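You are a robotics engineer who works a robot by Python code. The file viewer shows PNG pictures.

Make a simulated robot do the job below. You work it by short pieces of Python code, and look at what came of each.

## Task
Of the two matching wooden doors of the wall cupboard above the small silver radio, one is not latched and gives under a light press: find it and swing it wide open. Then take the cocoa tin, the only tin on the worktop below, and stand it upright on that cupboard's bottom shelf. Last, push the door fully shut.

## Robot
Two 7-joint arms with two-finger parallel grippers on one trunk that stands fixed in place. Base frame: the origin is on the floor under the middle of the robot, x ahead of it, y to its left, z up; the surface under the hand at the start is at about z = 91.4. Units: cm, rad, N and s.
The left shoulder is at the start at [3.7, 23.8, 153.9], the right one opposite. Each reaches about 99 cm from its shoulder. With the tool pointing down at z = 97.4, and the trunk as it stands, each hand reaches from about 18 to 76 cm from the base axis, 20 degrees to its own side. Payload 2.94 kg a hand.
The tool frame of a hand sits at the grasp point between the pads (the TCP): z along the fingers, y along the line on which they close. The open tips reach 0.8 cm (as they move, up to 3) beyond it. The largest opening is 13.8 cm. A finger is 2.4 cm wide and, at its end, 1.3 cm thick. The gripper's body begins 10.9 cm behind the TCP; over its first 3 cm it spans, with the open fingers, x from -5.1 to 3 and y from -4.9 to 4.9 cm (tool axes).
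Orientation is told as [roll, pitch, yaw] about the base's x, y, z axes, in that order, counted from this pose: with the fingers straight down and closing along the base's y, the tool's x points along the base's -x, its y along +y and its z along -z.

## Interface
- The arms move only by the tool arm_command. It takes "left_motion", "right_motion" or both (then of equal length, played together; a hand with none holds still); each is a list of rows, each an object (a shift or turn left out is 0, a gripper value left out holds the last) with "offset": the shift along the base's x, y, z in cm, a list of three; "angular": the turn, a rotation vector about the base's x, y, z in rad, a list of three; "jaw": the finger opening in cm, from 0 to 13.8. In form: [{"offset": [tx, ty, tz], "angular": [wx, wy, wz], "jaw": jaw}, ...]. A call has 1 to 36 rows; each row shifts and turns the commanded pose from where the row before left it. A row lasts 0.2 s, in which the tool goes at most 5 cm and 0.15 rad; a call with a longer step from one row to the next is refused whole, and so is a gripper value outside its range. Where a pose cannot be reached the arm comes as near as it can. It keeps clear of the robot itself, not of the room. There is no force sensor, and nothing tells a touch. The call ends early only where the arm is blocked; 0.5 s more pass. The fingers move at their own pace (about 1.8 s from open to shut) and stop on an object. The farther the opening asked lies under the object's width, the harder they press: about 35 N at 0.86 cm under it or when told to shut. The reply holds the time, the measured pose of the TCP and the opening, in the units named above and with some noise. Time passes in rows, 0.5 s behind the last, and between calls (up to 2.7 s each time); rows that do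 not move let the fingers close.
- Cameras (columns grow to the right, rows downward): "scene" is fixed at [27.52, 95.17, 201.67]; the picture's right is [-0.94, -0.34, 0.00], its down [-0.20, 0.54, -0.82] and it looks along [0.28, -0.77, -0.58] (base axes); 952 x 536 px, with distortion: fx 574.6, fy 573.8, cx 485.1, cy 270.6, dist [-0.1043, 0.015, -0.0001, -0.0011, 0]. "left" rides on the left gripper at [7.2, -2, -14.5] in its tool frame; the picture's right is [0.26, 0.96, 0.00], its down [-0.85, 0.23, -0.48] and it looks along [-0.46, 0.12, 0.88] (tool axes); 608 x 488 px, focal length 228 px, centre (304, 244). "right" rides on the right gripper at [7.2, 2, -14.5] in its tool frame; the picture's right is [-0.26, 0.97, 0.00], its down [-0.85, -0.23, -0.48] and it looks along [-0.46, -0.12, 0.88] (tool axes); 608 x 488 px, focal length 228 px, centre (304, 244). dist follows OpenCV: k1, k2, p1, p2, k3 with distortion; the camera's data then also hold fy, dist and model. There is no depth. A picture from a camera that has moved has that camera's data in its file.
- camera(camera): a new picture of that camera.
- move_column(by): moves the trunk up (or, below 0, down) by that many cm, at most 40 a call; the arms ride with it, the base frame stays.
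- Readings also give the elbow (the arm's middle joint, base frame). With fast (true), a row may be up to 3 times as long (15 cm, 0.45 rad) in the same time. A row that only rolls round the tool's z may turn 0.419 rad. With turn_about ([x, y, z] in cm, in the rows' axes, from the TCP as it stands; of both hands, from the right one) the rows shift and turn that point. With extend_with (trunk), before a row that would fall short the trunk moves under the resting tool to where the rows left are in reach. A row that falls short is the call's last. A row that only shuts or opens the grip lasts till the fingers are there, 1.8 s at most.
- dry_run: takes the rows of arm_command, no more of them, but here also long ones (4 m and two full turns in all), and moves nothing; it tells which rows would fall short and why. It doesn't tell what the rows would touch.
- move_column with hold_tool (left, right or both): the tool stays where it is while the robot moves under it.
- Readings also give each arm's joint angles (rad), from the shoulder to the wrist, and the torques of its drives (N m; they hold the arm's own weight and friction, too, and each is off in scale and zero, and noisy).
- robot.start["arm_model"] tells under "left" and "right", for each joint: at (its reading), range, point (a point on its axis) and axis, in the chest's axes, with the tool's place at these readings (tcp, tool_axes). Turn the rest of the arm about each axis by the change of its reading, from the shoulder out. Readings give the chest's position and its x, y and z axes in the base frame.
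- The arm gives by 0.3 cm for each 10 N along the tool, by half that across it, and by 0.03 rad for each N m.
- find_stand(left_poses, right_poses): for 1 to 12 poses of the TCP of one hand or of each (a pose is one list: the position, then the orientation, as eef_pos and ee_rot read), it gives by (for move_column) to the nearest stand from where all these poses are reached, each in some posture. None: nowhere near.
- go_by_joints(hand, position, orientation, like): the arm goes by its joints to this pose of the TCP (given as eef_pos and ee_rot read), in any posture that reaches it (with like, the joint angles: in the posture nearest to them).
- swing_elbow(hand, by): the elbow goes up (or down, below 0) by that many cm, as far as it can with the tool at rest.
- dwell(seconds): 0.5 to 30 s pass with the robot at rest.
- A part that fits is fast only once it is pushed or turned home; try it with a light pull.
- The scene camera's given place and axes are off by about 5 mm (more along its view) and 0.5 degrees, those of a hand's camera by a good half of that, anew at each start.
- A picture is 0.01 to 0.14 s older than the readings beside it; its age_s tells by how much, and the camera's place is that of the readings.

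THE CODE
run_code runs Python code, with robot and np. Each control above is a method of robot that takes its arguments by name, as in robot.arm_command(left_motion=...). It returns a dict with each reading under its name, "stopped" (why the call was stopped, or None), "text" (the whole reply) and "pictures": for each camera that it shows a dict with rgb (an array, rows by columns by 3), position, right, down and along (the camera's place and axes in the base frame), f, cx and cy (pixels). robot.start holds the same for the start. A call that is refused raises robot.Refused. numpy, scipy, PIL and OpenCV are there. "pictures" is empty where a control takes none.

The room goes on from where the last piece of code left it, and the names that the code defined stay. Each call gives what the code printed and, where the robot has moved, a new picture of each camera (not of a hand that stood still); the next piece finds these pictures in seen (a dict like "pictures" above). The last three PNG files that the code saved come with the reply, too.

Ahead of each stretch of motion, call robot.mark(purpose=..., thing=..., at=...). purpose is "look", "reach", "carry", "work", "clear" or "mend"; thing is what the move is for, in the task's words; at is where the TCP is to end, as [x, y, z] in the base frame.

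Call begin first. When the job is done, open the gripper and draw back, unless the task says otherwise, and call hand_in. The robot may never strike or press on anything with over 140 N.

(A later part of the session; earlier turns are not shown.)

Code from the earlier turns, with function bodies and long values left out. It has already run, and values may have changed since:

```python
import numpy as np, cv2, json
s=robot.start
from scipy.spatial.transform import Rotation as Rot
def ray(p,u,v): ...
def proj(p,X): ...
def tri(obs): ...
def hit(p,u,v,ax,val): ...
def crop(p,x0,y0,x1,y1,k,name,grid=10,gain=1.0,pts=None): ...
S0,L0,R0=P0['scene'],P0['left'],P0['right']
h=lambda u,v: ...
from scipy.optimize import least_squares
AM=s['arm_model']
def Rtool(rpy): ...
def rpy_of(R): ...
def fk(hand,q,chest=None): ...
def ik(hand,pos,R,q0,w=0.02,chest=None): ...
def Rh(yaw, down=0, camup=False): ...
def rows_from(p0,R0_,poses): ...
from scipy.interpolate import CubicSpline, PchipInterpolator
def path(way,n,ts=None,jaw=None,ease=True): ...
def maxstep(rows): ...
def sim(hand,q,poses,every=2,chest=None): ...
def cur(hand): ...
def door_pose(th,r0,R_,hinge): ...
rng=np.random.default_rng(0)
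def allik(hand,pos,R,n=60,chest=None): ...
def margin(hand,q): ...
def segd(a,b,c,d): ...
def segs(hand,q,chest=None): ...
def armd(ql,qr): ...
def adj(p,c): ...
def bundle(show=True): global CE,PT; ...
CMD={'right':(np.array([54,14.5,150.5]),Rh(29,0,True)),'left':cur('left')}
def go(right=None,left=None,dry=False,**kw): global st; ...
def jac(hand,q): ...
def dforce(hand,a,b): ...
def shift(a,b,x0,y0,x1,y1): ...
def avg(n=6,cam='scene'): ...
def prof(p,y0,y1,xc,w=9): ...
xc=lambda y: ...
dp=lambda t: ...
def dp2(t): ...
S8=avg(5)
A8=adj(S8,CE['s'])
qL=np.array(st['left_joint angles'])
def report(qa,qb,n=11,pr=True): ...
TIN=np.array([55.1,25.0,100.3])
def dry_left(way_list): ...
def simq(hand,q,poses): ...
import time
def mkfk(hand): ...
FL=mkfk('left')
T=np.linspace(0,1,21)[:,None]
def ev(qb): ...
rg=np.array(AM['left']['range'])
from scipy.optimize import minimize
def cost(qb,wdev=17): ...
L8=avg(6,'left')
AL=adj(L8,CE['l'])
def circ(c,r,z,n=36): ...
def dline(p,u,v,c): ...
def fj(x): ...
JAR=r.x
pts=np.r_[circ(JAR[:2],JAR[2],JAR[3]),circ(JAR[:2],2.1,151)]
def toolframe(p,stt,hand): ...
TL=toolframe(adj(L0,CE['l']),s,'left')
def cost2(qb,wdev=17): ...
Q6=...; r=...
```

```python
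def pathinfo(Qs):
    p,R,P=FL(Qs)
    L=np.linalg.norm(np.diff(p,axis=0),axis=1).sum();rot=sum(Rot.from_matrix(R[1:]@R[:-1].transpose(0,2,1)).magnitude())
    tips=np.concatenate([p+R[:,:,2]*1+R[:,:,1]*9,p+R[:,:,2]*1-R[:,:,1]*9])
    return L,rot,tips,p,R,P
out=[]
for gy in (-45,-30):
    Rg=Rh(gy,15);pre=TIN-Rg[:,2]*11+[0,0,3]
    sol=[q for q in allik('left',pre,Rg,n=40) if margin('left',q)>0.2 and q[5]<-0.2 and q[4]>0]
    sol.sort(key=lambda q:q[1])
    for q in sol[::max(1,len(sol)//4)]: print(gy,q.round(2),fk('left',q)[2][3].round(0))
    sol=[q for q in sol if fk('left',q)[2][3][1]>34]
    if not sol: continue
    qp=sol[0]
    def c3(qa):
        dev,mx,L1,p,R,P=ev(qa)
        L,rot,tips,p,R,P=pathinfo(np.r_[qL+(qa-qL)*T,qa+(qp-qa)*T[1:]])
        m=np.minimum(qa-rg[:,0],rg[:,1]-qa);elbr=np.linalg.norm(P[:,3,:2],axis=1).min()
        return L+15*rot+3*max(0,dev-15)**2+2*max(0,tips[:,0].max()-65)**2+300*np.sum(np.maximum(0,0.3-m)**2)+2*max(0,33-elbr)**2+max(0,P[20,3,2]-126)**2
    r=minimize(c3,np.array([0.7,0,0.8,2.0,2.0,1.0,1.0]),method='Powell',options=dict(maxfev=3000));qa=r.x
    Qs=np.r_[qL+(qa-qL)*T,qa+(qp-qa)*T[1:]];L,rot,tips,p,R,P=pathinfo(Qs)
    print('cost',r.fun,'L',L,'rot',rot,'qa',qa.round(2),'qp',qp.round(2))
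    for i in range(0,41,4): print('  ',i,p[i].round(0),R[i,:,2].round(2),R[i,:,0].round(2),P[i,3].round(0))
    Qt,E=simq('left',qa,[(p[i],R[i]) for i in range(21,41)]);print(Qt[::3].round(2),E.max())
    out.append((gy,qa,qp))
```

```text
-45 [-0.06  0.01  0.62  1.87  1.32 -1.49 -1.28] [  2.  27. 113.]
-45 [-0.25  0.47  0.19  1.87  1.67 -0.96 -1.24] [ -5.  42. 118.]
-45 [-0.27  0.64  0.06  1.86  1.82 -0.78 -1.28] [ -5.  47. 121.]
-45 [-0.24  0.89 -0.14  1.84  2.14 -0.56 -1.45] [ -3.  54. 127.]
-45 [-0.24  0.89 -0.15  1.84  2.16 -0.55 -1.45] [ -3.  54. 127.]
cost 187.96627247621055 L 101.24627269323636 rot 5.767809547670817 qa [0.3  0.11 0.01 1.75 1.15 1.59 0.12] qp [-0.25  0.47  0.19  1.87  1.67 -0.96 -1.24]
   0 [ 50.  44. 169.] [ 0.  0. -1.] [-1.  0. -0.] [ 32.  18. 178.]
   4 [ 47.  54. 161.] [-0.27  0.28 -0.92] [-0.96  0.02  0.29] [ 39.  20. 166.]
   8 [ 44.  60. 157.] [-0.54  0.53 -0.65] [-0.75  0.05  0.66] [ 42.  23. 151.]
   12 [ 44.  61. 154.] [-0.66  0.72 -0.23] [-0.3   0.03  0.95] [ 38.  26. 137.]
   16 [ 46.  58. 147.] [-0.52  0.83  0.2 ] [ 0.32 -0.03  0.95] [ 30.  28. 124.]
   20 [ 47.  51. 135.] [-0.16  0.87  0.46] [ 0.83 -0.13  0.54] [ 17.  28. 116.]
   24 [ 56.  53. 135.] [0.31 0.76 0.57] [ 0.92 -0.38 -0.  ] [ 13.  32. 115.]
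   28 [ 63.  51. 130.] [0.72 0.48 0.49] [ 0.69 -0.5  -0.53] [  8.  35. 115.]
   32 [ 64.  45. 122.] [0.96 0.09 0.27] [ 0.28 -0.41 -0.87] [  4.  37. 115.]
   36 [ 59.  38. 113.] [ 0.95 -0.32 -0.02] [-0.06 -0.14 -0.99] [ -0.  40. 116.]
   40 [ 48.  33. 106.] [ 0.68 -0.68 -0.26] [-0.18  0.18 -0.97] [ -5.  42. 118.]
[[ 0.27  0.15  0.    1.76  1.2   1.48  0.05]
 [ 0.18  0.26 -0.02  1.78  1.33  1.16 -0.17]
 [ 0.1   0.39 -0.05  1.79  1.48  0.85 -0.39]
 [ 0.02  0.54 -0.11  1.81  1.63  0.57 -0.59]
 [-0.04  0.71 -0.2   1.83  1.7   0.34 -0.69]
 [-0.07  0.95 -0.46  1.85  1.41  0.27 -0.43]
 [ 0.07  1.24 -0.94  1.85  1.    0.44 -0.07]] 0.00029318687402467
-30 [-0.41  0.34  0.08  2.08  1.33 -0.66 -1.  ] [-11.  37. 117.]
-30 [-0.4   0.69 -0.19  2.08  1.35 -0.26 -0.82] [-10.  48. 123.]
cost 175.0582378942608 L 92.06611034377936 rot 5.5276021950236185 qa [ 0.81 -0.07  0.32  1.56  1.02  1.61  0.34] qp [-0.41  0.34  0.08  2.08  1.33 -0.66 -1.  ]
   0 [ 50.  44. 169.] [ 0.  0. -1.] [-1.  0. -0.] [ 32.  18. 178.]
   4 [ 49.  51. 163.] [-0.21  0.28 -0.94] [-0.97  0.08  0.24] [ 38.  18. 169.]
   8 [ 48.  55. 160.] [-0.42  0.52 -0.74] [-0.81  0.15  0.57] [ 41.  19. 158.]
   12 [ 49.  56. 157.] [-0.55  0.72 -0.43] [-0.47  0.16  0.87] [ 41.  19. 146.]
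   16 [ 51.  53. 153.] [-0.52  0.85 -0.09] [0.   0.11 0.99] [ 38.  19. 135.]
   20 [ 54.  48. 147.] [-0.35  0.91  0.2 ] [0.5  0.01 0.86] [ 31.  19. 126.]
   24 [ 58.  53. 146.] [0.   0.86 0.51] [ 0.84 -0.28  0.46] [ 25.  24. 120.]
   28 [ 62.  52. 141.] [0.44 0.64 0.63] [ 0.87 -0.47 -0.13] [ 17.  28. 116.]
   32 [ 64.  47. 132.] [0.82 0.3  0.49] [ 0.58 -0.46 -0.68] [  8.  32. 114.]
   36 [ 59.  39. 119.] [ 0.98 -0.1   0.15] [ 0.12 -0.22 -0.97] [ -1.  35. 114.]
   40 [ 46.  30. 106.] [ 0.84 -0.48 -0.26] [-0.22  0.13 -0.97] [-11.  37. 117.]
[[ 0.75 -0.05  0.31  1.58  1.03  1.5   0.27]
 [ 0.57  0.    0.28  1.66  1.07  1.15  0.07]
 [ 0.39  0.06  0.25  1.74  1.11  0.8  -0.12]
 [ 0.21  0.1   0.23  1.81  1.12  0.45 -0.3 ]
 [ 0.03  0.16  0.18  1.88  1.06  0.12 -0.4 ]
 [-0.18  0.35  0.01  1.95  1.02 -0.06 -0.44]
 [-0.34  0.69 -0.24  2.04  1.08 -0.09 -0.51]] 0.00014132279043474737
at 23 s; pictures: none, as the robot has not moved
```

```python
mL=AM['left'];axL=np.array(mL['axis']);axL/=np.linalg.norm(axL,axis=1)[:,None];ptL=np.array(mL['point']);atL=np.array(mL['at']);tcpL=np.array(mL['tcp']);TAL=np.array(mL['tool_axes']).T;cL=np.array(s['chest position'])
KL=[np.array([[0,-a[2],a[1]],[a[2],0,-a[0]],[-a[1],a[0],0]]) for a in axL];KL2=[k@k for k in KL];I3=np.eye(3)
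def fkj(q):
    R=I3;t=np.zeros(3);P=np.zeros((7,3));A=np.zeros((7,3))
    for i in range(7):
        P[i]=R@ptL[i]+t;A[i]=R@axL[i];d=q[i]-atL[i]
        Ri=I3+np.sin(d)*KL[i]+(1-np.cos(d))*KL2[i];t=R@(ptL[i]-Ri@ptL[i])+t;R=R@Ri
    p=R@tcpL+t
    return p+cL,R@TAL,np.r_[np.cross(A,p-P).T/30,A.T],P+cL
def track(q,poses,it=2):
    Q=[];E=[];q=np.array(q,float)
    for ps in poses:
        for k in range(it):
            p,R,J,P=fkj(q);D=ps[1]@R.T
            e=np.r_[(ps[0]-p)/30,0.5*np.array([D[2,1]-D[1,2],D[0,2]-D[2,0],D[1,0]-D[0,1]])]
            q=q+J.T@np.linalg.solve(J@J.T+4e-4*np.eye(6),e)
        Q.append(q)
    return np.array(Q)
GY=-30;Rg=Rh(GY,15);pre=TIN-Rg[:,2]*11+[0,0,3]
def build(x,n=24):
    qa=x[:7];p,R,_=FL(qa);Rv=Rh(x[10],x[11])@Rot.from_euler('z',x[12],degrees=True).as_matrix()
    return qa,path([(p[0],R[0]),(x[7:10],Rv),(pre,Rg)],n,ease=False)
def c4(x,show=False):
    qa,ps=build(x);dev,mx,L1,p,R,P=ev(qa);Qt=track(qa,ps)
    Qs=np.r_[qL+(qa-qL)*T,Qt];L,rot,tips,p,R,P=pathinfo(Qs)
    m=np.minimum(Qs[5:]-rg[:,0],rg[:,1]-Qs[5:]);m[:,5]+=0.25;elbr=np.linalg.norm(P[:,3,:2],axis=1).min()
    jl=np.abs(np.diff(Qt,axis=0)).max(1).sum()
    c=L+20*rot+3*jl+3*max(0,dev-15)**2+2*max(0,tips[:,0].max()-66)**2+1000*np.sum(np.maximum(0,0.25-m.min(0))**2)+2*max(0,34-elbr)**2+150*max(0,Qt[-1,5]+0.3)**2+50*max(0,abs(Qt[-1,4]-1.2)-0.7)**2+2*np.sum(np.maximum(0,110-p[:-4,2])**2)
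    if show:
        print('cost',round(c),'L',round(L),'rot',round(rot,2),'dev',round(dev,1),'maxx',tips[:,0].max().round(1),x[7:].round(0))
        for i in list(range(0,45,4)): print('  ',i,p[i].round(0),R[i,:,2].round(2),P[i,3].round(0),Qs[i].round(2))
    return c
t0=time.time()
mu=np.r_[0.7,-0.1,0.9,2.0,2.4,1.3,1.5,58,42,117,10,0,0];sg=np.r_[[.2]*7,4,6,5,15,12,15]
for g in range(28):
    X=mu+sg*rng.normal(size=(70,13));C=np.array([c4(x) for x in X]);el=X[np.argsort(C)[:12]]
    sg=0.65*sg+0.35*np.sqrt(((el-mu)**2).mean(0));mu=el.mean(0)
    if time.time()-t0>50: break
print(g,time.time()-t0);c4(mu,True)
```

```text
27 36.40152144432068
cost 1884 L 99 rot 4.21 dev 7.5 maxx 64.8 [ 59.  61. 119.  26. -28.  23.]
   0 [ 50.  44. 169.] [ 0.  0. -1.] [ 32.  18. 178.] [2.31 0.25 1.65 1.31 0.94 2.01 1.89]
   4 [ 54.  53. 159.] [-0.01  0.2  -0.98] [ 39.  20. 168.] [1.97 0.22 1.46 1.4  1.2  1.87 1.97]
   8 [ 55.  61. 151.] [-0.04  0.45 -0.89] [ 42.  23. 155.] [1.63 0.2  1.27 1.5  1.46 1.72 2.05]
   12 [ 56.  67. 145.] [-0.05  0.68 -0.73] [ 41.  26. 143.] [1.29 0.18 1.09 1.59 1.72 1.58 2.13]
   16 [ 58.  69. 139.] [ 0.04  0.85 -0.53] [ 35.  28. 131.] [0.95 0.16 0.9  1.69 1.98 1.43 2.21]
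   20 [ 59.  67. 131.] [ 0.22  0.89 -0.39] [ 27.  30. 122.] [0.61 0.14 0.71 1.78 2.24 1.28 2.29]
   24 [ 59.  66. 127.] [ 0.56  0.8  -0.22] [ 18.  30. 116.] [0.35 0.09 0.76 1.89 2.7  0.87 2.43]
   28 [ 59.  64. 124.] [0.77 0.63 0.06] [  8.  33. 114.] [0.1  0.16 0.69 1.75 3.07 0.29 2.62]
   32 [ 59.  61. 120.] [0.81 0.43 0.39] [  6.  37. 115.] [ 0.03  0.28  0.55  1.38  3.18 -0.44  2.9 ]
   36 [ 57.  56. 116.] [0.95 0.18 0.24] [ -1.  44. 118.] [-0.15  0.5   0.28  1.47  3.24 -0.36  3.22]
   40 [ 52.  45. 111.] [ 0.99 -0.14 -0.04] [ -5.  52. 126.] [-0.3   0.83 -0.03  1.7   3.37 -0.22  3.48]
   44 [ 46.  30. 106.] [ 0.84 -0.48 -0.26] [ -1.  57. 132.] [-0.21  1.09 -0.43  1.84  3.44 -0.18  3.69]
at 23 s; pictures: none, as the robot has not moved
```

```python
def optpath(qp,N=16,wr=22,wj=3.0):
    def res(x):
        Qs=np.r_[[qL],x.reshape(-1,7),[qp]];p,R,P=FL(Qs)
        rv=Rot.from_matrix(R[1:]@R[:-1].transpose(0,2,1)).as_rotvec()
        m=np.minimum(Qs[3:]-rg[:,0],rg[:,1]-Qs[3:])
        return np.r_[np.diff(p,axis=0).ravel(),wr*rv.ravel(),wj*np.diff(Qs,axis=0).ravel()*3,60*np.maximum(0,0.25-m).ravel(),2*np.maximum(0,33-np.linalg.norm(P[:,3,:2],axis=1)),2*np.maximum(0,p[:,0]-59)]
    x0=(qL+(qp-qL)*np.linspace(0,1,N+2)[1:-1,None]).ravel()
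    r=least_squares(res,x0,max_nfev=40)
    return np.r_[[qL],r.x.reshape(-1,7),[qp]]
Rg=Rh(-20,15);pre=TIN-Rg[:,2]*11+[0,0,4]
qp,e=ik('left',pre,Rg,np.array([-0.35,0.3,0.1,2.0,1.3,-0.6,-1.0]),w=0.003);print(qp.round(2),e)
Qs=optpath(qp);L,rot,tips,p,R,P=pathinfo(Qs);print(L,rot)
for i in range(len(Qs)): print(i,p[i].round(0),R[i,:,2].round(2),R[i,:,0].round(1),P[i,3].round(0),Qs[i].round(2))
```

```text
[-0.47  0.09  0.07  2.19  0.98 -0.65 -0.86] 4.717921991722406e-06
66.3256312121033 5.177069366855938
0 [ 50.  44. 169.] [ 0.  0. -1.] [-1.  0. -0.] [ 32.  18. 178.] [2.31 0.25 1.65 1.31 0.94 2.01 1.89]
1 [ 49.  45. 165.] [-0.24  0.22 -0.95] [-1.   0.1  0.3] [ 35.  15. 173.] [2.16 0.14 1.54 1.3  0.82 1.98 1.71]
2 [ 48.  46. 162.] [-0.44  0.43 -0.79] [-0.9  0.1  0.5] [ 37.  12. 166.] [1.99 0.01 1.43 1.32 0.71 1.89 1.56]
3 [ 48.  47. 159.] [-0.57  0.61 -0.55] [-0.7  0.   0.7] [ 39.  10. 158.] [ 1.79 -0.11  1.31  1.39  0.62  1.77  1.43]
4 [ 48.  47. 156.] [-0.68  0.68 -0.27] [-0.4 -0.1  0.9] [ 39.  11. 148.] [ 1.52 -0.16  1.08  1.38  0.59  1.76  1.29]
5 [ 48.  47. 154.] [-0.71  0.7   0.03] [-0.2 -0.2  1. ] [ 37.  13. 139.] [ 1.24 -0.16  0.83  1.37  0.57  1.76  1.15]
6 [ 48.  46. 150.] [-0.66  0.68  0.32] [ 0.1 -0.3  0.9] [ 34.  16. 130.] [ 0.97 -0.14  0.59  1.38  0.54  1.75  1.01]
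7 [ 48.  44. 147.] [-0.54  0.61  0.58] [ 0.4 -0.4  0.8] [ 29.  20. 124.] [ 0.72 -0.08  0.36  1.4   0.52  1.71  0.87]
8 [ 48.  43. 144.] [-0.35  0.52  0.78] [ 0.6 -0.5  0.6] [ 23.  24. 119.] [0.49 0.01 0.15 1.44 0.52 1.64 0.72]
9 [ 48.  42. 140.] [-0.12  0.4   0.91] [ 0.7 -0.6  0.4] [ 16.  29. 116.] [ 0.28  0.12 -0.03  1.5   0.53  1.55  0.57]
10 [ 48.  40. 137.] [0.14 0.28 0.95] [ 0.8 -0.6  0.1] [  9.  32. 114.] [ 0.1   0.2  -0.13  1.59  0.52  1.39  0.45]
11 [ 48.  38. 133.] [0.4  0.16 0.9 ] [ 0.8 -0.6 -0.2] [  3.  35. 114.] [-0.06  0.28 -0.21  1.7   0.53  1.2   0.32]
12 [ 48.  36. 129.] [0.63 0.06 0.78] [ 0.7 -0.5 -0.5] [ -3.  37. 115.] [-0.2   0.36 -0.27  1.82  0.56  0.98  0.18]
13 [ 48.  35. 125.] [ 0.81 -0.03  0.59] [ 0.5 -0.4 -0.7] [ -8.  39. 117.] [-0.32  0.41 -0.29  1.95  0.62  0.73  0.02]
14 [ 48.  33. 121.] [ 0.92 -0.11  0.37] [ 0.3 -0.3 -0.9] [-11.  39. 118.] [-0.41  0.43 -0.27  2.06  0.71  0.45 -0.17]
15 [ 47.  31. 116.] [ 0.97 -0.18  0.13] [ 0.1 -0.2 -1. ] [-13.  38. 118.] [-0.47  0.39 -0.2   2.15  0.83  0.12 -0.38]
16 [ 46.  30. 112.] [ 0.96 -0.25 -0.08] [-0.1 -0.1 -1. ] [-14.  34. 117.] [-0.5   0.27 -0.09  2.2   0.93 -0.25 -0.62]
17 [ 45.  29. 107.] [ 0.91 -0.33 -0.26] [-0.2  0.1 -1. ] [-13.  28. 116.] [-0.47  0.09  0.07  2.19  0.98 -0.65 -0.86]
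at 23 s; pictures: none, as the robot has not moved
```

```python
def optpath2(qp,via,N=16,wr=22,wj=3.0):
    def res(x):
        Qs=np.r_[[qL],x.reshape(-1,7),[qp]];p,R,P=FL(Qs)
        rv=Rot.from_matrix(R[1:]@R[:-1].transpose(0,2,1)).as_rotvec()
        m=np.minimum(Qs[3:]-rg[:,0],rg[:,1]-Qs[3:])
        return np.r_[np.diff(p,axis=0).ravel(),wr*rv.ravel(),wj*np.diff(Qs,axis=0).ravel()*3,60*np.maximum(0,0.25-m).ravel(),2*np.maximum(0,33-np.linalg.norm(P[:,3,:2],axis=1)),2*np.maximum(0,p[:,0]-59)]
    x0=PchipInterpolator([0,.5,1],np.array([qL,via,qp]))(np.linspace(0,1,N+2)[1:-1]).ravel()
    r=least_squares(res,x0,max_nfev=40)
    return np.r_[[qL],r.x.reshape(-1,7),[qp]]
Rg=Rh(-25,12,True);pre=TIN-Rg[:,2]*10+[0,0,4]
qp,e=ik('left',pre,Rg,np.array([-0.35,0.3,0.2,2.0,1.3,-0.7,2.1]),w=0.003);print(qp.round(2),e)
Qs=optpath2(qp,np.array([0.8,-0.1,0.8,2.1,2.1,1.3,1.0]));L,rot,tips,p,R,P=pathinfo(Qs);print(L,rot)
for i in range(len(Qs)): print(i,p[i].round(0),R[i,:,2].round(2),R[i,:,0].round(1),P[i,3].round(0),Qs[i].round(2))
Rs=Rh(-20,12,True)
b=path([(pre,Rg),(TIN,Rg)],3,ease=False)+path([(TIN,Rg),([59,21,122],Rs),([63,13,148],Rs),([70,9.3,151.5],Rs),([81,5.3,151.5],Rs)],18,ease=False)
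_=sim('left',qp,b,2)
```

```text
[-0.42  0.18  0.11  2.1   1.26 -0.65  2.1 ] 1.1783224760461885e-06
68.5184927127582 3.691070760404285
0 [ 50.  44. 169.] [ 0.  0. -1.] [-1.  0. -0.] [ 32.  18. 178.] [2.31 0.25 1.65 1.31 0.94 2.01 1.89]
1 [ 51.  44. 165.] [ 0.    0.2  -0.98] [-1.   0.1  0. ] [ 35.  14. 171.] [2.12 0.09 1.45 1.46 1.06 1.93 1.72]
2 [ 53.  45. 162.] [ 0.02  0.4  -0.92] [-1.   0.1  0. ] [ 38.  11. 163.] [ 1.92 -0.04  1.26  1.61  1.19  1.85  1.6 ]
3 [ 54.  46. 158.] [ 0.05  0.57 -0.82] [-1.   0.2  0.1] [ 39.   9. 154.] [ 1.7  -0.15  1.08  1.76  1.33  1.76  1.51]
4 [ 56.  46. 155.] [ 0.1  0.7 -0.7] [-1.   0.3  0.1] [ 39.  11. 145.] [ 1.41 -0.16  0.82  1.88  1.51  1.76  1.45]
5 [ 56.  45. 151.] [ 0.16  0.81 -0.57] [-0.9  0.3  0.2] [ 36.  14. 135.] [ 1.12 -0.16  0.57  2.    1.67  1.76  1.43]
6 [ 56.  44. 147.] [ 0.25  0.87 -0.42] [-0.9  0.4  0.3] [ 32.  17. 128.] [ 0.86 -0.13  0.37  2.11  1.81  1.71  1.46]
7 [ 56.  43. 143.] [ 0.35  0.9  -0.27] [-0.8  0.4  0.4] [ 26.  21. 121.] [ 0.62 -0.05  0.18  2.19  1.93  1.63  1.51]
8 [ 56.  42. 139.] [ 0.46  0.88 -0.13] [-0.8  0.5  0.4] [ 20.  26. 117.] [0.4  0.06 0.02 2.24 2.02 1.54 1.6 ]
9 [ 56.  41. 135.] [0.58 0.82 0.01] [-0.7  0.5  0.5] [ 13.  30. 115.] [ 0.21  0.16 -0.09  2.26  2.06  1.38  1.69]
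10 [ 55.  40. 131.] [0.69 0.71 0.12] [-0.6  0.5  0.6] [  7.  32. 114.] [ 0.04  0.21 -0.14  2.27  2.04  1.16  1.76]
11 [ 54.  38. 127.] [0.79 0.58 0.19] [-0.5  0.5  0.7] [  0.  33. 114.] [-0.12  0.23 -0.15  2.25  1.99  0.9   1.81]
12 [ 53.  37. 124.] [0.88 0.42 0.22] [-0.4  0.4  0.8] [ -5.  33. 114.] [-0.25  0.23 -0.14  2.22  1.91  0.62  1.86]
13 [ 52.  35. 120.] [0.95 0.24 0.22] [-0.3  0.4  0.9] [ -8.  33. 115.] [-0.35  0.23 -0.1   2.18  1.8   0.36  1.92]
14 [ 50.  34. 116.] [0.98 0.05 0.17] [-0.2  0.3  0.9] [-11.  32. 116.] [-0.41  0.22 -0.04  2.15  1.68  0.1   1.98]
15 [ 49.  32. 113.] [ 0.99 -0.12  0.08] [-0.1  0.2  1. ] [-12.  32. 116.] [-0.44  0.21  0.01  2.12  1.54 -0.16  2.03]
16 [ 48.  31. 110.] [ 0.96 -0.28 -0.05] [0.1 0.1 1. ] [-12.  32. 116.] [-0.44  0.19  0.07  2.1   1.39 -0.41  2.07]
17 [ 46.  29. 106.] [ 0.89 -0.41 -0.21] [ 0.2 -0.1  1. ] [-11.  31. 116.] [-0.42  0.18  0.11  2.1   1.26 -0.65  2.1 ]
0 [ 49.  28. 104.] [-0.35  0.15  0.08  2.    1.23 -0.63  2.07] elb [ -8.  31. 115.] wr [ 26.  38. 110.] 0.0
2 [ 55.  25. 100.] [-0.19  0.12  0.05  1.78  1.24 -0.57  1.99] elb [ -2.  30. 113.] wr [ 32.  36. 106.] 0.0
4 [ 57.  24. 108.] [-0.17 -0.    0.08  1.97  0.9  -0.69  2.26] elb [ -1.  25. 113.] wr [ 33.  34. 113.] 0.0
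6 [ 58.  22. 115.] [-0.11 -0.11  0.09  2.12  0.65 -0.84  2.45] elb [  1.  21. 113.] wr [ 34.  32. 121.] 0.0
8 [ 59.  21. 123.] [-0.   -0.19  0.07  2.23  0.44 -1.    2.6 ] elb [  5.  18. 114.] wr [ 36.  29. 128.] 0.0
10 [ 60.  19. 131.] [ 0.16 -0.22  0.05  2.32  0.28 -1.19  2.74] elb [ 11.  17. 115.] wr [ 36.  27. 137.] 0.0
12 [ 61.  17. 139.] [ 0.36 -0.22  0.03  2.36  0.15 -1.38  2.87] elb [ 17.  16. 117.] wr [ 37.  25. 145.] 0.0
14 [ 62.  14. 146.] [ 0.56 -0.22  0.02  2.33  0.06 -1.51  2.97] elb [ 23.  15. 121.] wr [ 39.  23. 151.] 0.0
16 [ 66.  11. 151.] [ 0.74 -0.24  0.04  2.17  0.   -1.51  3.  ] elb [ 28.  13. 125.] wr [ 43.  20. 156.] 0.0
18 [ 73.   8. 152.] [ 0.86 -0.25  0.1   1.91 -0.02 -1.36  3.  ] elb [ 30.  12. 128.] wr [ 50.  16. 157.] 0.0
20 [ 81.   5. 152.] [ 1.   -0.23  0.17  1.61 -0.02 -1.17  3.  ] elb [ 33.  11. 132.] wr [ 57.  14. 157.] 0.0
at 23 s; pictures: none, as the robot has not moved
```

```python
def ik_elb(pos,R,q0,ey):
    def f(q):
        p,Rr_,J,P=fkj(q)
        return np.r_[(p-pos)/10,Rot.from_matrix(Rr_@R.T).as_rotvec()*3,(P[3,1]-ey)*0.02]
    r=least_squares(f,q0);return r.x,fkj(r.x)[3][3]
for yaw,pt in ((-20,5),(-20,15),(-28,15),(-35,15)):
    for ey in (12,18,24,32):
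        q,el=ik_elb(np.array([81,5.3,150.5]),Rh(yaw,pt,True),np.array([1,0,0.1,1.6,0.1,-1.2,2.9]),ey)
        print(yaw,pt,q.round(2),el.round(0))
print('torso front from right cam',hit(adj(seen['right'],CE['r']),205,330,1,0) if 'right' in seen else '')
```

```text
-20 5 [ 0.9  -0.24  0.13  1.64  0.01 -1.    2.98] [ 31.  12. 129.]
-20 5 [ 0.86 -0.06 -0.07  1.64  0.05 -0.97  3.22] [ 32.  18. 128.]
-20 5 [ 0.86  0.12 -0.25  1.65  0.08 -0.93  3.45] [ 33.  24. 128.]
-20 5 [ 0.91  0.37 -0.5   1.66  0.09 -0.86  3.8 ] [ 35.  32. 132.]
-20 15 [ 1.   -0.21  0.16  1.59 -0.02 -1.22  3.03] [ 33.  12. 132.]
-20 15 [ 0.96 -0.04 -0.05  1.61  0.08 -1.2   3.23] [ 35.  18. 131.]
-20 15 [ 0.95  0.14 -0.23  1.63  0.17 -1.16  3.44] [ 36.  24. 131.]
-20 15 [ 1.    0.4  -0.5   1.65  0.28 -1.07  3.73] [ 37.  32. 135.]
-28 15 [ 1.04 -0.21  0.27  1.59  0.15 -1.28  2.84] [ 34.  12. 133.]
-28 15 [ 0.97 -0.04  0.06  1.61  0.26 -1.23  3.04] [ 35.  18. 131.]
-28 15 [ 0.95  0.14 -0.13  1.63  0.36 -1.16  3.24] [ 36.  24. 131.]
-28 15 [ 0.97  0.38 -0.39  1.65  0.46 -1.03  3.51] [ 36.  32. 134.]
-35 15 [ 1.08 -0.21  0.39  1.57  0.28 -1.36  2.69] [ 35.  12. 134.]
-35 15 [ 1.   -0.04  0.15  1.59  0.41 -1.28  2.89] [ 35.  18. 132.]
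-35 15 [ 0.97  0.13 -0.04  1.61  0.52 -1.19  3.06] [ 36.  24. 132.]
-35 15 [ 0.97  0.38 -0.31  1.63  0.64 -1.02  3.31] [ 36.  32. 134.]
torso front from right cam [ 27.5    0.   138.13]
at 23 s; pictures: none, as the robot has not moved
```

```python
Rg=Rh(-25,17);pre=TIN-Rg[:,2]*10+[0,0,3]
qp,e=ik('left',pre,Rg,np.array([-0.35,0.3,0.1,2.0,1.3,-0.65,-1.0]),w=0.003);print(qp.round(2),e,fkj(qp)[3][3].round(0))
def c5(qa,show=False):
    dev,mx,L1,p,R,P=ev(qa)
    Qs=np.r_[qL+(qa-qL)*T,qa+(qp-qa)*T[1:]];L,rot,tips,p,R,P=pathinfo(Qs)
    sw=np.arccos(np.clip((R[1:,:,2]*R[:-1,:,2]).sum(1),-1,1)).sum()
    m=np.minimum(qa-rg[:,0],rg[:,1]-qa);elbr=np.linalg.norm(P[:,3,:2],axis=1).min()
    hi=tips[:,2]>122
    c=L+18*sw+6*rot+3*max(0,dev-16)**2+2*max(0,tips[hi,0].max()-64)**2+300*np.sum(np.maximum(0,0.3-m)**2)+2*max(0,32-elbr)**2+max(0,P[20,3,2]-118)**2
    if show:
        print('L',round(L),'swing',round(sw,2),'rot',round(rot,2),'dev',round(dev,1),'maxx',tips[hi,0].max().round(1),qa.round(2))
        for i in range(0,41,4): print('  ',i,p[i].round(0),R[i,:,2].round(2),R[i,:,0].round(1),P[i,3].round(0))
        Qt=track(qa,[(p[i],R[i]) for i in range(21,41)]);print(Qt[1::3].round(2))
    return c
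r=minimize(c5,np.array([0.3,0.1,0,2.25,2.04,1.46,-1.2]),method='Powell',options=dict(maxfev=3000));qa=r.x;c5(qa,True)
```

```text
[-0.41  0.19  0.08  2.13  1.06 -0.69 -0.86] 3.601134969663927e-06 [-11.  32. 116.]
L 93 swing 4.3 rot 5.66 dev 15.0 maxx 64.1 [ 0.46  0.15 -0.15  1.65  1.52  1.71 -0.04]
   0 [ 50.  44. 169.] [ 0.  0. -1.] [-1.  0. -0.] [ 32.  18. 178.]
   4 [ 49.  53. 163.] [-0.18  0.29 -0.94] [-1.   0.1  0.2] [ 39.  20. 167.]
   8 [ 48.  58. 160.] [-0.37  0.59 -0.72] [-0.8  0.2  0.6] [ 42.  23. 154.]
   12 [ 51.  58. 157.] [-0.45  0.82 -0.35] [-0.3  0.2  0.9] [ 40.  25. 140.]
   16 [ 56.  53. 148.] [-0.3   0.96  0.01] [0.3 0.1 0.9] [ 33.  27. 128.]
   20 [ 58.  45. 131.] [0.06 0.98 0.2 ] [ 0.9 -0.1  0.5] [ 22.  28. 118.]
   24 [ 61.  46. 133.] [0.37 0.82 0.43] [ 0.9 -0.5  0.1] [ 16.  30. 116.]
   28 [ 62.  43. 131.] [0.67 0.53 0.52] [ 0.7 -0.6 -0.3] [ 10.  31. 114.]
   32 [ 62.  38. 126.] [0.89 0.18 0.41] [ 0.4 -0.5 -0.7] [  3.  31. 113.]
   36 [ 57.  32. 117.] [ 0.98 -0.16  0.11] [ 0.1 -0.2 -1. ] [ -4.  32. 114.]
   40 [ 46.  29. 106.] [ 0.87 -0.4  -0.29] [-0.3  0.1 -1. ] [-11.  32. 116.]
[[ 0.38  0.24 -0.21  1.7   1.55  1.56 -0.13]
 [ 0.28  0.38 -0.29  1.78  1.59  1.35 -0.27]
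 [ 0.18  0.53 -0.37  1.85  1.64  1.14 -0.41]
 [ 0.09  0.69 -0.45  1.93  1.7   0.95 -0.57]
 [ 0.02  0.86 -0.54  2.01  1.79  0.76 -0.75]
 [-0.03  1.04 -0.65  2.08  1.94  0.59 -0.97]
 [-0.    1.23 -0.83  2.14  2.16  0.45 -1.23]]
at 23 s; pictures: none, as the robot has not moved
```

```python
Rg=Rh(-40,17);pre=TIN-Rg[:,2]*10+[0,0,3]
qp,e=ik('left',pre,Rg,np.array([-0.3,0.45,0.1,1.95,1.4,-0.85,-1.0]),w=0.003);print(qp.round(2),e,fkj(qp)[3][3].round(0))
def c6(qa,show=False):
    dev,mx,L1,p,R,P=ev(qa)
    Q2=track(qa,path([(p[-1],R[-1]),(pre,Rg)],14,ease=False))
    Qs=np.r_[qL+(qa-qL)*T,Q2];L,rot,tips,p,R,P=pathinfo(Qs)
    sw=np.arccos(np.clip((R[1:,:,2]*R[:-1,:,2]).sum(1),-1,1)).sum()
    m=np.minimum(Qs[20:]-rg[:,0],rg[:,1]-Qs[20:]).min(0);elbr=np.linalg.norm(P[:,3,:2],axis=1).min()
    hi=tips[:,2]>122
    c=L+18*sw+8*rot+3*max(0,dev-16)**2+2*max(0,tips[hi,0].max()-64)**2+300*np.sum(np.maximum(0,0.3-m)**2)+2*max(0,32-elbr)**2+300*max(0,qa[5]+0.3)**2+300*max(0,Q2[-1,5]+0.5)**2+50*max(0,abs(Q2[-1,4]+Q2[-1,6]-0.3)-1)**2
    if show:
        print('cost',round(c),'L',round(L),'swing',round(sw,2),'rot',round(rot,2),'dev',round(dev,1),'maxx',tips[hi,0].max().round(1),qa.round(2))
        for i in list(range(0,35,4))+[34]: print('  ',i,p[i].round(0),R[i,:,2].round(2),R[i,:,0].round(1),P[i,3].round(0),Qs[i].round(2))
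    return c
for q0 in ([0.6,-0.1,1.1,1.8,1.6,-0.35,-0.3],[0.7,-0.1,1.1,1.8,0.8,-0.35,0.6]):
    r=minimize(c6,np.array(q0),method='Powell',options=dict(maxfev=1500));c6(r.x,True)
# two joint moves
def c7(qa,show=False):
    dev,mx,L1,p,R,P=ev(qa)
    Qs=np.r_[qL+(qa-qL)*T,qa+(qp-qa)*T[1:]];L,rot,tips,p,R,P=pathinfo(Qs)
    a,b=p[20],p[-1];u=np.clip((p[20:]-a)@(b-a)/((b-a)@(b-a)),0,1);dev2=np.linalg.norm(p[20:]-(a+u[:,None]*(b-a)),axis=1).max()
    sw=np.arccos(np.clip((R[1:,:,2]*R[:-1,:,2]).sum(1),-1,1)).sum()
    m=np.minimum(qa-rg[:,0],rg[:,1]-qa);elbr=np.linalg.norm(P[:,3,:2],axis=1).min();hi=tips[:,2]>122
    c=L+18*sw+8*rot+3*max(0,dev-14)**2+3*max(0,dev2-14)**2+2*max(0,tips[hi,0].max()-64)**2+300*np.sum(np.maximum(0,0.3-m)**2)+2*max(0,32-elbr)**2
    if show:
        print('cost',round(c),'L',round(L),'swing',round(sw,2),'rot',round(rot,2),'dev',round(dev,1),round(dev2,1),'maxx',tips[hi,0].max().round(1),qa.round(2))
        for i in range(0,41,4): print('  ',i,p[i].round(0),R[i,:,2].round(2),R[i,:,0].round(1),P[i,3].round(0))
    return c
r=minimize(c7,np.array([0.6,-0.05,0.3,2.2,2.0,1.6,-0.5]),method='Powell',options=dict(maxfev=2500));qa7=r.x;c7(qa7,True)
```

```text
[-0.29  0.43  0.14  1.97  1.5  -0.85 -1.09] 1.2486390210599288e-06 [ -6.  41. 117.]
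cost 234 L 110 swing 4.22 rot 6.01 dev 16.1 maxx 64.3 [ 0.26  0.08  0.94  1.8   2.13 -0.27 -1.36]
   0 [ 50.  44. 169.] [ 0.  0. -1.] [-1.  0. -0.] [ 32.  18. 178.] [2.31 0.25 1.65 1.31 0.94 2.01 1.89]
   4 [ 55.  60. 156.] [-0.05  0.45 -0.89] [-0.9  0.5  0.3] [ 40.  20. 165.] [1.9  0.21 1.51 1.41 1.18 1.56 1.24]
   8 [ 56.  74. 150.] [-0.09  0.84 -0.54] [-0.3  0.5  0.8] [ 42.  24. 150.] [1.49 0.18 1.36 1.51 1.42 1.1  0.59]
   12 [ 56.  81. 147.] [ 0.01  1.   -0.04] [0.5 0.  0.9] [ 38.  27. 135.] [ 1.08  0.15  1.22  1.61  1.65  0.64 -0.06]
   16 [ 57.  78. 144.] [0.31 0.87 0.38] [ 0.9 -0.4  0.2] [ 28.  29. 123.] [ 0.67  0.11  1.08  1.71  1.89  0.19 -0.71]
   20 [ 55.  68. 138.] [0.64 0.51 0.58] [ 0.8 -0.3 -0.6] [ 14.  30. 115.] [ 0.26  0.08  0.94  1.8   2.13 -0.27 -1.36]
   24 [ 53.  57. 129.] [0.87 0.15 0.46] [ 0.5 -0.3 -0.8] [  2.  32. 114.] [-0.06  0.13  0.73  1.88  2.08 -0.5  -1.3 ]
   28 [ 51.  47. 120.] [ 0.95 -0.23  0.21] [ 0.2 -0.2 -1. ] [ -5.  35. 115.] [-0.25  0.25  0.53  1.91  1.96 -0.69 -1.28]
   32 [ 49.  36. 111.] [ 0.85 -0.52 -0.12] [-0.1  0.  -1. ] [ -7.  40. 117.] [-0.32  0.4   0.27  1.95  1.7  -0.77 -1.19]
   34 [ 48.  31. 106.] [ 0.73 -0.61 -0.29] [-0.2  0.2 -1. ] [ -6.  42. 118.] [-0.3   0.48  0.11  1.97  1.52 -0.8  -1.09]
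cost 237 L 109 swing 4.44 rot 5.78 dev 16.0 maxx 64.1 [ 0.77 -0.09  1.13  1.79  0.88 -0.24 -0.13]
   0 [ 50.  44. 169.] [ 0.  0. -1.] [-1.  0. -0.] [ 32.  18. 178.] [2.31 0.25 1.65 1.31 0.94 2.01 1.89]
   4 [ 51.  58. 159.] [-0.18  0.48 -0.86] [-0.9  0.2  0.3] [ 38.  18. 168.] [2.   0.18 1.54 1.4  0.93 1.56 1.48]
   8 [ 50.  70. 156.] [-0.31  0.83 -0.46] [-0.6  0.2  0.8] [ 41.  19. 156.] [1.69 0.11 1.44 1.5  0.92 1.11 1.08]
   12 [ 52.  75. 156.] [-0.22  0.98  0.04] [ 0.1 -0.   1. ] [ 41.  20. 144.] [1.39 0.05 1.34 1.6  0.91 0.66 0.68]
   16 [ 57.  74. 153.] [0.14 0.91 0.4 ] [ 0.7 -0.4  0.6] [ 37.  21. 133.] [ 1.08 -0.02  1.23  1.69  0.89  0.21  0.28]
   20 [ 62.  69. 143.] [0.59 0.67 0.45] [ 0.8 -0.6 -0.2] [ 30.  21. 124.] [ 0.77 -0.09  1.13  1.79  0.88 -0.24 -0.13]
   24 [ 58.  58. 133.] [0.85 0.24 0.47] [ 0.5 -0.6 -0.6] [  8.  31. 114.] [ 0.08  0.11  0.69  1.9   1.8  -0.33 -0.75]
   28 [ 54.  47. 122.] [ 0.94 -0.2   0.27] [ 0.2 -0.4 -0.9] [  0.  32. 114.] [-0.11  0.15  0.63  1.89  1.84 -0.77 -1.01]
   32 [ 50.  36. 112.] [ 0.84 -0.53 -0.09] [-0.1 -0.  -1. ] [ -5.  35. 115.] [-0.24  0.25  0.4   1.93  1.63 -0.95 -1.12]
   34 [ 48.  31. 106.] [ 0.73 -0.61 -0.29] [-0.2  0.2 -1. ] [ -5.  36. 115.] [-0.26  0.3   0.24  1.97  1.42 -1.   -1.11]
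cost 226 L 99 swing 4.31 rot 6.09 dev 14.1 11.3 maxx 64.6 [ 0.51 -0.06  0.28  2.2   1.9   1.36 -0.82]
   0 [ 50.  44. 169.] [ 0.  0. -1.] [-1.  0. -0.] [ 32.  18. 178.]
   4 [ 50.  53. 160.] [-0.07  0.25 -0.97] [-0.9  0.3  0.1] [ 39.  19. 167.]
   8 [ 49.  59. 156.] [-0.16  0.55 -0.82] [-0.7  0.5  0.5] [ 42.  20. 153.]
   12 [ 50.  61. 153.] [-0.16  0.82 -0.55] [-0.1  0.5  0.8] [ 40.  21. 140.]
   16 [ 52.  58. 150.] [ 0.    0.96 -0.26] [0.5 0.2 0.8] [ 33.  22. 128.]
   20 [ 55.  50. 143.] [ 0.3   0.95 -0.09] [ 0.9 -0.3  0.4] [ 23.  22. 119.]
   24 [ 57.  51. 147.] [0.4  0.85 0.35] [ 0.9 -0.4  0. ] [ 18.  26. 116.]
   28 [ 60.  47. 146.] [0.61 0.52 0.59] [ 0.8 -0.5 -0.4] [ 13.  30. 115.]
   32 [ 62.  40. 138.] [0.84 0.08 0.53] [ 0.5 -0.4 -0.8] [  6.  34. 114.]
   36 [ 59.  34. 123.] [ 0.93 -0.33  0.18] [ 0.1 -0.1 -1. ] [ -0.  38. 115.]
   40 [ 48.  31. 106.] [ 0.73 -0.61 -0.29] [-0.2  0.2 -1. ] [ -6.  41. 117.]
at 23 s; pictures: none, as the robot has not moved
```

```python
def swivel(q,ang):
    q=np.array(q,float);p0,R0_,J,P=fkj(q);n0=None
    for k in range(3):
        p,R,J,P=fkj(q);n=np.linalg.svd(J)[2][-1]
        if n0 is None: n0=n*np.sign(n[2])
        n=n*np.sign(n@n0);q=track(q+n*ang/3,[(p0,R0_)])[0]
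    return q
def build(x,n=18):
    qa=x[:7];p,R,_,_=fkj(qa);Rv=Rh(x[10],x[11])@Rot.from_euler('z',x[12],degrees=True).as_matrix()
    return qa,path([(p,R),(x[7:10],Rv),(pre,Rg)],n,ease=False)
def c8(x,show=False):
    qa,ps=build(x);dev,mx,L1,p,R,P=ev(qa);Qt=track(qa,ps)
    Qs=np.r_[qL+(qa-qL)*T,Qt];L,rot,tips,p,R,P=pathinfo(Qs);hi=tips[:,2]>122
    sw=np.arccos(np.clip((R[1:,:,2]*R[:-1,:,2]).sum(1),-1,1)).sum()
    m=np.minimum(Qs[20:]-rg[:,0],rg[:,1]-Qs[20:]);elbr=np.linalg.norm(P[:,3,:2],axis=1).min()
    k=np.argmin(abs(Qt[:,5]));spin=np.abs(np.diff(Qt[:,4])).sum()
    c=L+18*sw+8*rot+10*spin+3*max(0,dev-14)**2+2*max(0,tips[hi,0].max()-65)**2+500*np.sum(np.maximum(0,0.28-m.min(0))**2)+2*max(0,32-elbr)**2+100*max(0,Qt[-1,5]+0.6)+2*np.sum(np.maximum(0,110-p[:-4,2])**2)
    if show:
        print('cost',round(c),'L',round(L),'swing',round(sw,2),'rot',round(rot,2),'dev',round(dev,1),'maxx',tips[hi,0].max().round(1),x[7:].round(0))
        for i in list(range(0,20,4))+list(range(20,39,2)): print('  ',i,p[i].round(0),R[i,:,2].round(2),P[i,3].round(0),Qs[i].round(2))
        for a in (-0.5,0.5): print(a,fkj(swivel(qa,a))[3][3].round(0),track(swivel(qa,a),ps)[-1].round(2))
    return c
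t0=time.time()
mu=np.r_[0.55,-0.08,0.6,2.1,1.9,0.9,-0.6,56,45,128,10,-25,-30];sg=np.r_[[.15]*7,3,5,5,15,12,15]
for g in range(60):
    X=mu+sg*rng.normal(size=(60,13));C=np.array([c8(x) for x in X]);el=X[np.argsort(C)[:12]]
    sg=0.75*sg+0.25*np.sqrt(((el-mu)**2).mean(0))*1.05;mu=el.mean(0)
    if time.time()-t0>48: break
print(g);c8(mu,True)
```

```text
55
cost 199 L 77 swing 3.56 rot 6.14 dev 6.9 maxx 64.8 [ 54.  45. 125.  -2. -10. -38.]
   0 [ 50.  44. 169.] [ 0.  0. -1.] [ 32.  18. 178.] [2.31 0.25 1.65 1.31 0.94 2.01 1.89]
   4 [ 53.  49. 160.] [ 0.01  0.11 -0.99] [ 38.  18. 168.] [2.   0.19 1.45 1.47 1.2  1.95 1.46]
   8 [ 54.  54. 153.] [ 0.02  0.3  -0.95] [ 41.  20. 157.] [1.69 0.14 1.25 1.62 1.45 1.89 1.04]
   12 [ 54.  57. 148.] [ 0.06  0.51 -0.86] [ 41.  21. 145.] [1.38 0.08 1.06 1.78 1.71 1.83 0.62]
   16 [ 56.  57. 143.] [ 0.14  0.67 -0.73] [ 37.  22. 134.] [1.08 0.03 0.86 1.94 1.96 1.77 0.2 ]
   20 [ 56.  53. 137.] [ 0.3   0.72 -0.62] [ 30.  22. 125.] [ 0.77 -0.03  0.66  2.1   2.21  1.71 -0.23]
   22 [ 56.  53. 137.] [ 0.38  0.84 -0.39] [ 24.  24. 120.] [ 0.55 -0.02  0.49  2.17  2.24  1.5  -0.36]
   24 [ 56.  52. 136.] [ 0.5   0.86 -0.14] [ 17.  27. 116.] [ 0.31  0.06  0.33  2.22  2.3   1.26 -0.47]
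   26 [ 56.  51. 134.] [0.64 0.76 0.07] [  9.  33. 114.] [ 0.09  0.2   0.21  2.23  2.33  1.02 -0.53]
   28 [ 56.  50. 132.] [0.78 0.58 0.22] [  2.  39. 116.] [-0.09  0.38  0.13  2.22  2.31  0.77 -0.56]
   30 [ 55.  48. 129.] [0.9  0.34 0.27] [ -3.  45. 119.] [-0.21  0.56  0.08  2.18  2.22  0.55 -0.59]
   32 [ 55.  46. 126.] [0.97 0.08 0.22] [ -5.  50. 123.] [-0.29  0.73  0.03  2.14  2.12  0.35 -0.64]
   34 [ 54.  43. 122.] [ 0.97 -0.2   0.11] [ -7.  50. 124.] [-0.34  0.74  0.06  2.09  1.86  0.01 -0.63]
   36 [ 51.  37. 115.] [ 0.89 -0.45 -0.06] [ -7.  44. 120.] [-0.32  0.54  0.18  2.01  1.75 -0.53 -0.92]
   38 [ 48.  31. 106.] [ 0.73 -0.61 -0.29] [ -6.  46. 121.] [-0.31  0.61  0.01  1.97  1.61 -0.65 -1.09]
-0.5 [ 28.  32. 124.] [-0.04  1.22 -0.83  1.95  1.01  0.28 -0.18]
0.5 [ 32.  14. 129.] [-0.23  0.99 -0.28  1.95  2.08 -0.29 -1.32]
at 23 s; pictures: none, as the robot has not moved
```

```python
qa=mu[:7].copy();pa,Ra,_,_=fkj(qa);print(pa,rpy_of(Ra),qa)
robot.mark(purpose='reach',thing='cocoa tin',at=pa.round(1).tolist())
st=robot.go_by_joints(hand='left',position=pa.tolist(),orientation=rpy_of(Ra).tolist(),like=qa.tolist())
print(st['text'])
U,_,V=np.linalg.svd(Ra);CMD['left']=(pa,U@V)
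```

```text
[ 56.42607183  53.24486475 137.05252131] [-0.37290507  0.83984609 -2.44615225] [ 0.76943599 -0.0278529   0.66298547  2.10059837  2.2127077   1.71196583
 -0.225295  ]
time: 27.6
left_eef_pos: [56.46, 53.19, 136.94]
left_ee_rot: [-0.37, 0.845, -2.446]
left_opening: 13.8
left_joint angles: [2.061, -0.26, 2.339, 2.138, 1.984, 0.4, -0.902]
left_joint torques: [30.43, 6.56, -15.2, -0.31, 1.35, -0.94, 0.18]
left_elbow: [34.34, 2.93, 160.93]
right_eef_pos: [44.84, -6.59, 151.62]
right_ee_rot: [-0.199, 1.566, -1.778]
right_opening: 0.76
right_joint angles: [0.59, 1.002, -0.428, 1.974, -0.661, 0.831, -1.11]
right_joint torques: [15.53, 11.57, 7.3, 6.19, 0.61, 1.17, 0.04]
right_elbow: [21.8, -53.99, 135.68]
trunk travel left (down, up): [-67.5, 5.9]
chest position: [0.21, -0.01, 150.19]
chest axes: [[1.0, 0.0, -0.0018], [0.0, 1.0, 0.0001], [0.0018, -0.0001, 1.0]]
at 28 s; pictures: scene, right, left
```

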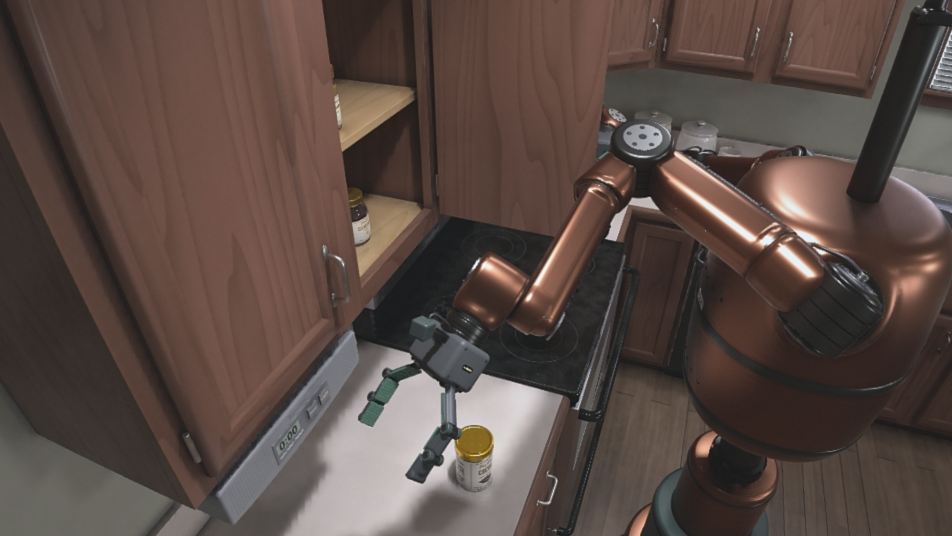

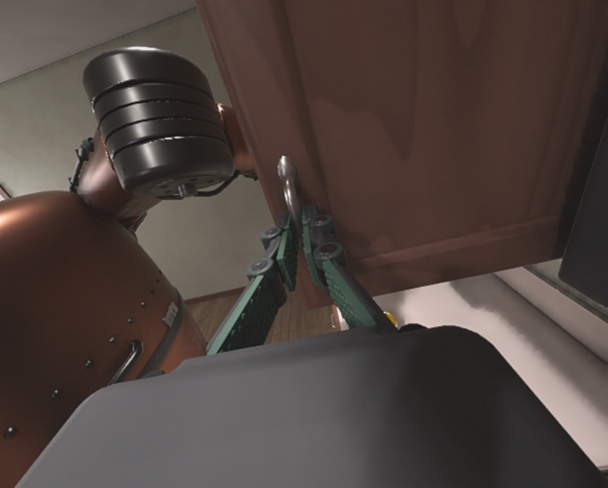

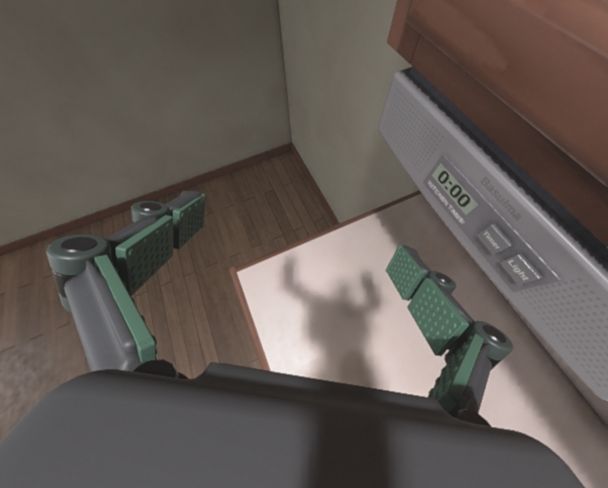

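```python
S9=avg(4);A9=adj(S9,CE['s']);st9=st
for u,v in ((740,180),(716,225),(700,290),(688,350),(690,400),(705,430),(740,452),(945,260),(900,385),(850,450)):
    o,d=ray(A9,u,v);t=-(o[:2]@d[:2])/(d[:2]@d[:2]);X=o+t*d;print((u,v),X.round(1),np.linalg.norm(X[:2]).round(1))
for u,v in ((497,2),(470,75),(440,62),(560,68),(625,42),(660,5)):
    o,d=ray(adj(R0,CE['r']),u/2,v/2);print([ (o+d*(z-o[2])/d[2]).round(0)[:2].tolist() for z in (120,130,140)])
print('door corner',hit(A9,586,241.5,2,140.1),'door shift',shift(S8,S9,560,0,615,20))
crop(S9,560,90,740,250,6,'a.png',gain=1.3,pts=np.array([st['left_elbow']]))
R9=adj(seen['right'],CE['r']);crop(R9,60,20,300,230,4,'b.png',gain=1.6,pts=np.array([st['left_elbow'],[41.4,-1.6,160],[41.4,-3.4,160]]))
qL=np.array(st['left_joint angles']);print(fkj(qL)[3].round(1))
```

```text
(740, 180) [ 16.3  -1.9 158.4] 16.4
(716, 225) [ 18.3  -1.8 149. ] 18.3
(700, 290) [ 17.9  -1.8 134.2] 18.0
(688, 350) [ 16.8  -1.9 118.3] 16.9
(690, 400) [ 13.2  -2.  103.9] 13.4
(705, 430) [ 7.9 -1.6 95.8] 8.1
(740, 452) [-0.8  0.2 93.6] 0.8
(945, 260) [-15.6   7.7 155.8] 17.4
(900, 385) [-18.3   9.9 131.4] 20.8
(850, 450) [-17.3   9.  111.9] 19.5
[[12.0, -6.0], [16.0, -6.0], [19.0, -5.0]]
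[[17.0, -11.0], [20.0, -10.0], [23.0, -8.0]]
[[15.0, -14.0], [18.0, -12.0], [21.0, -10.0]]
[[19.0, -2.0], [21.0, -2.0], [24.0, -2.0]]
[[19.0, 6.0], [21.0, 4.0], [24.0, 3.0]]
[[17.0, 10.0], [20.0, 8.0], [23.0, 6.0]]
door corner [ 41.4   -1.66 140.1 ] door shift None
[[  2.   17.6 150.4]
 [  4.   24.  153.5]
 [ 12.3  17.  156. ]
 [ 34.    2.8 161.1]
 [ 38.9  12.7 157.8]
 [ 48.5  34.7 153.3]
 [ 50.2  38.6 149.8]]
at 28 s; pictures: a.png, b.png
```

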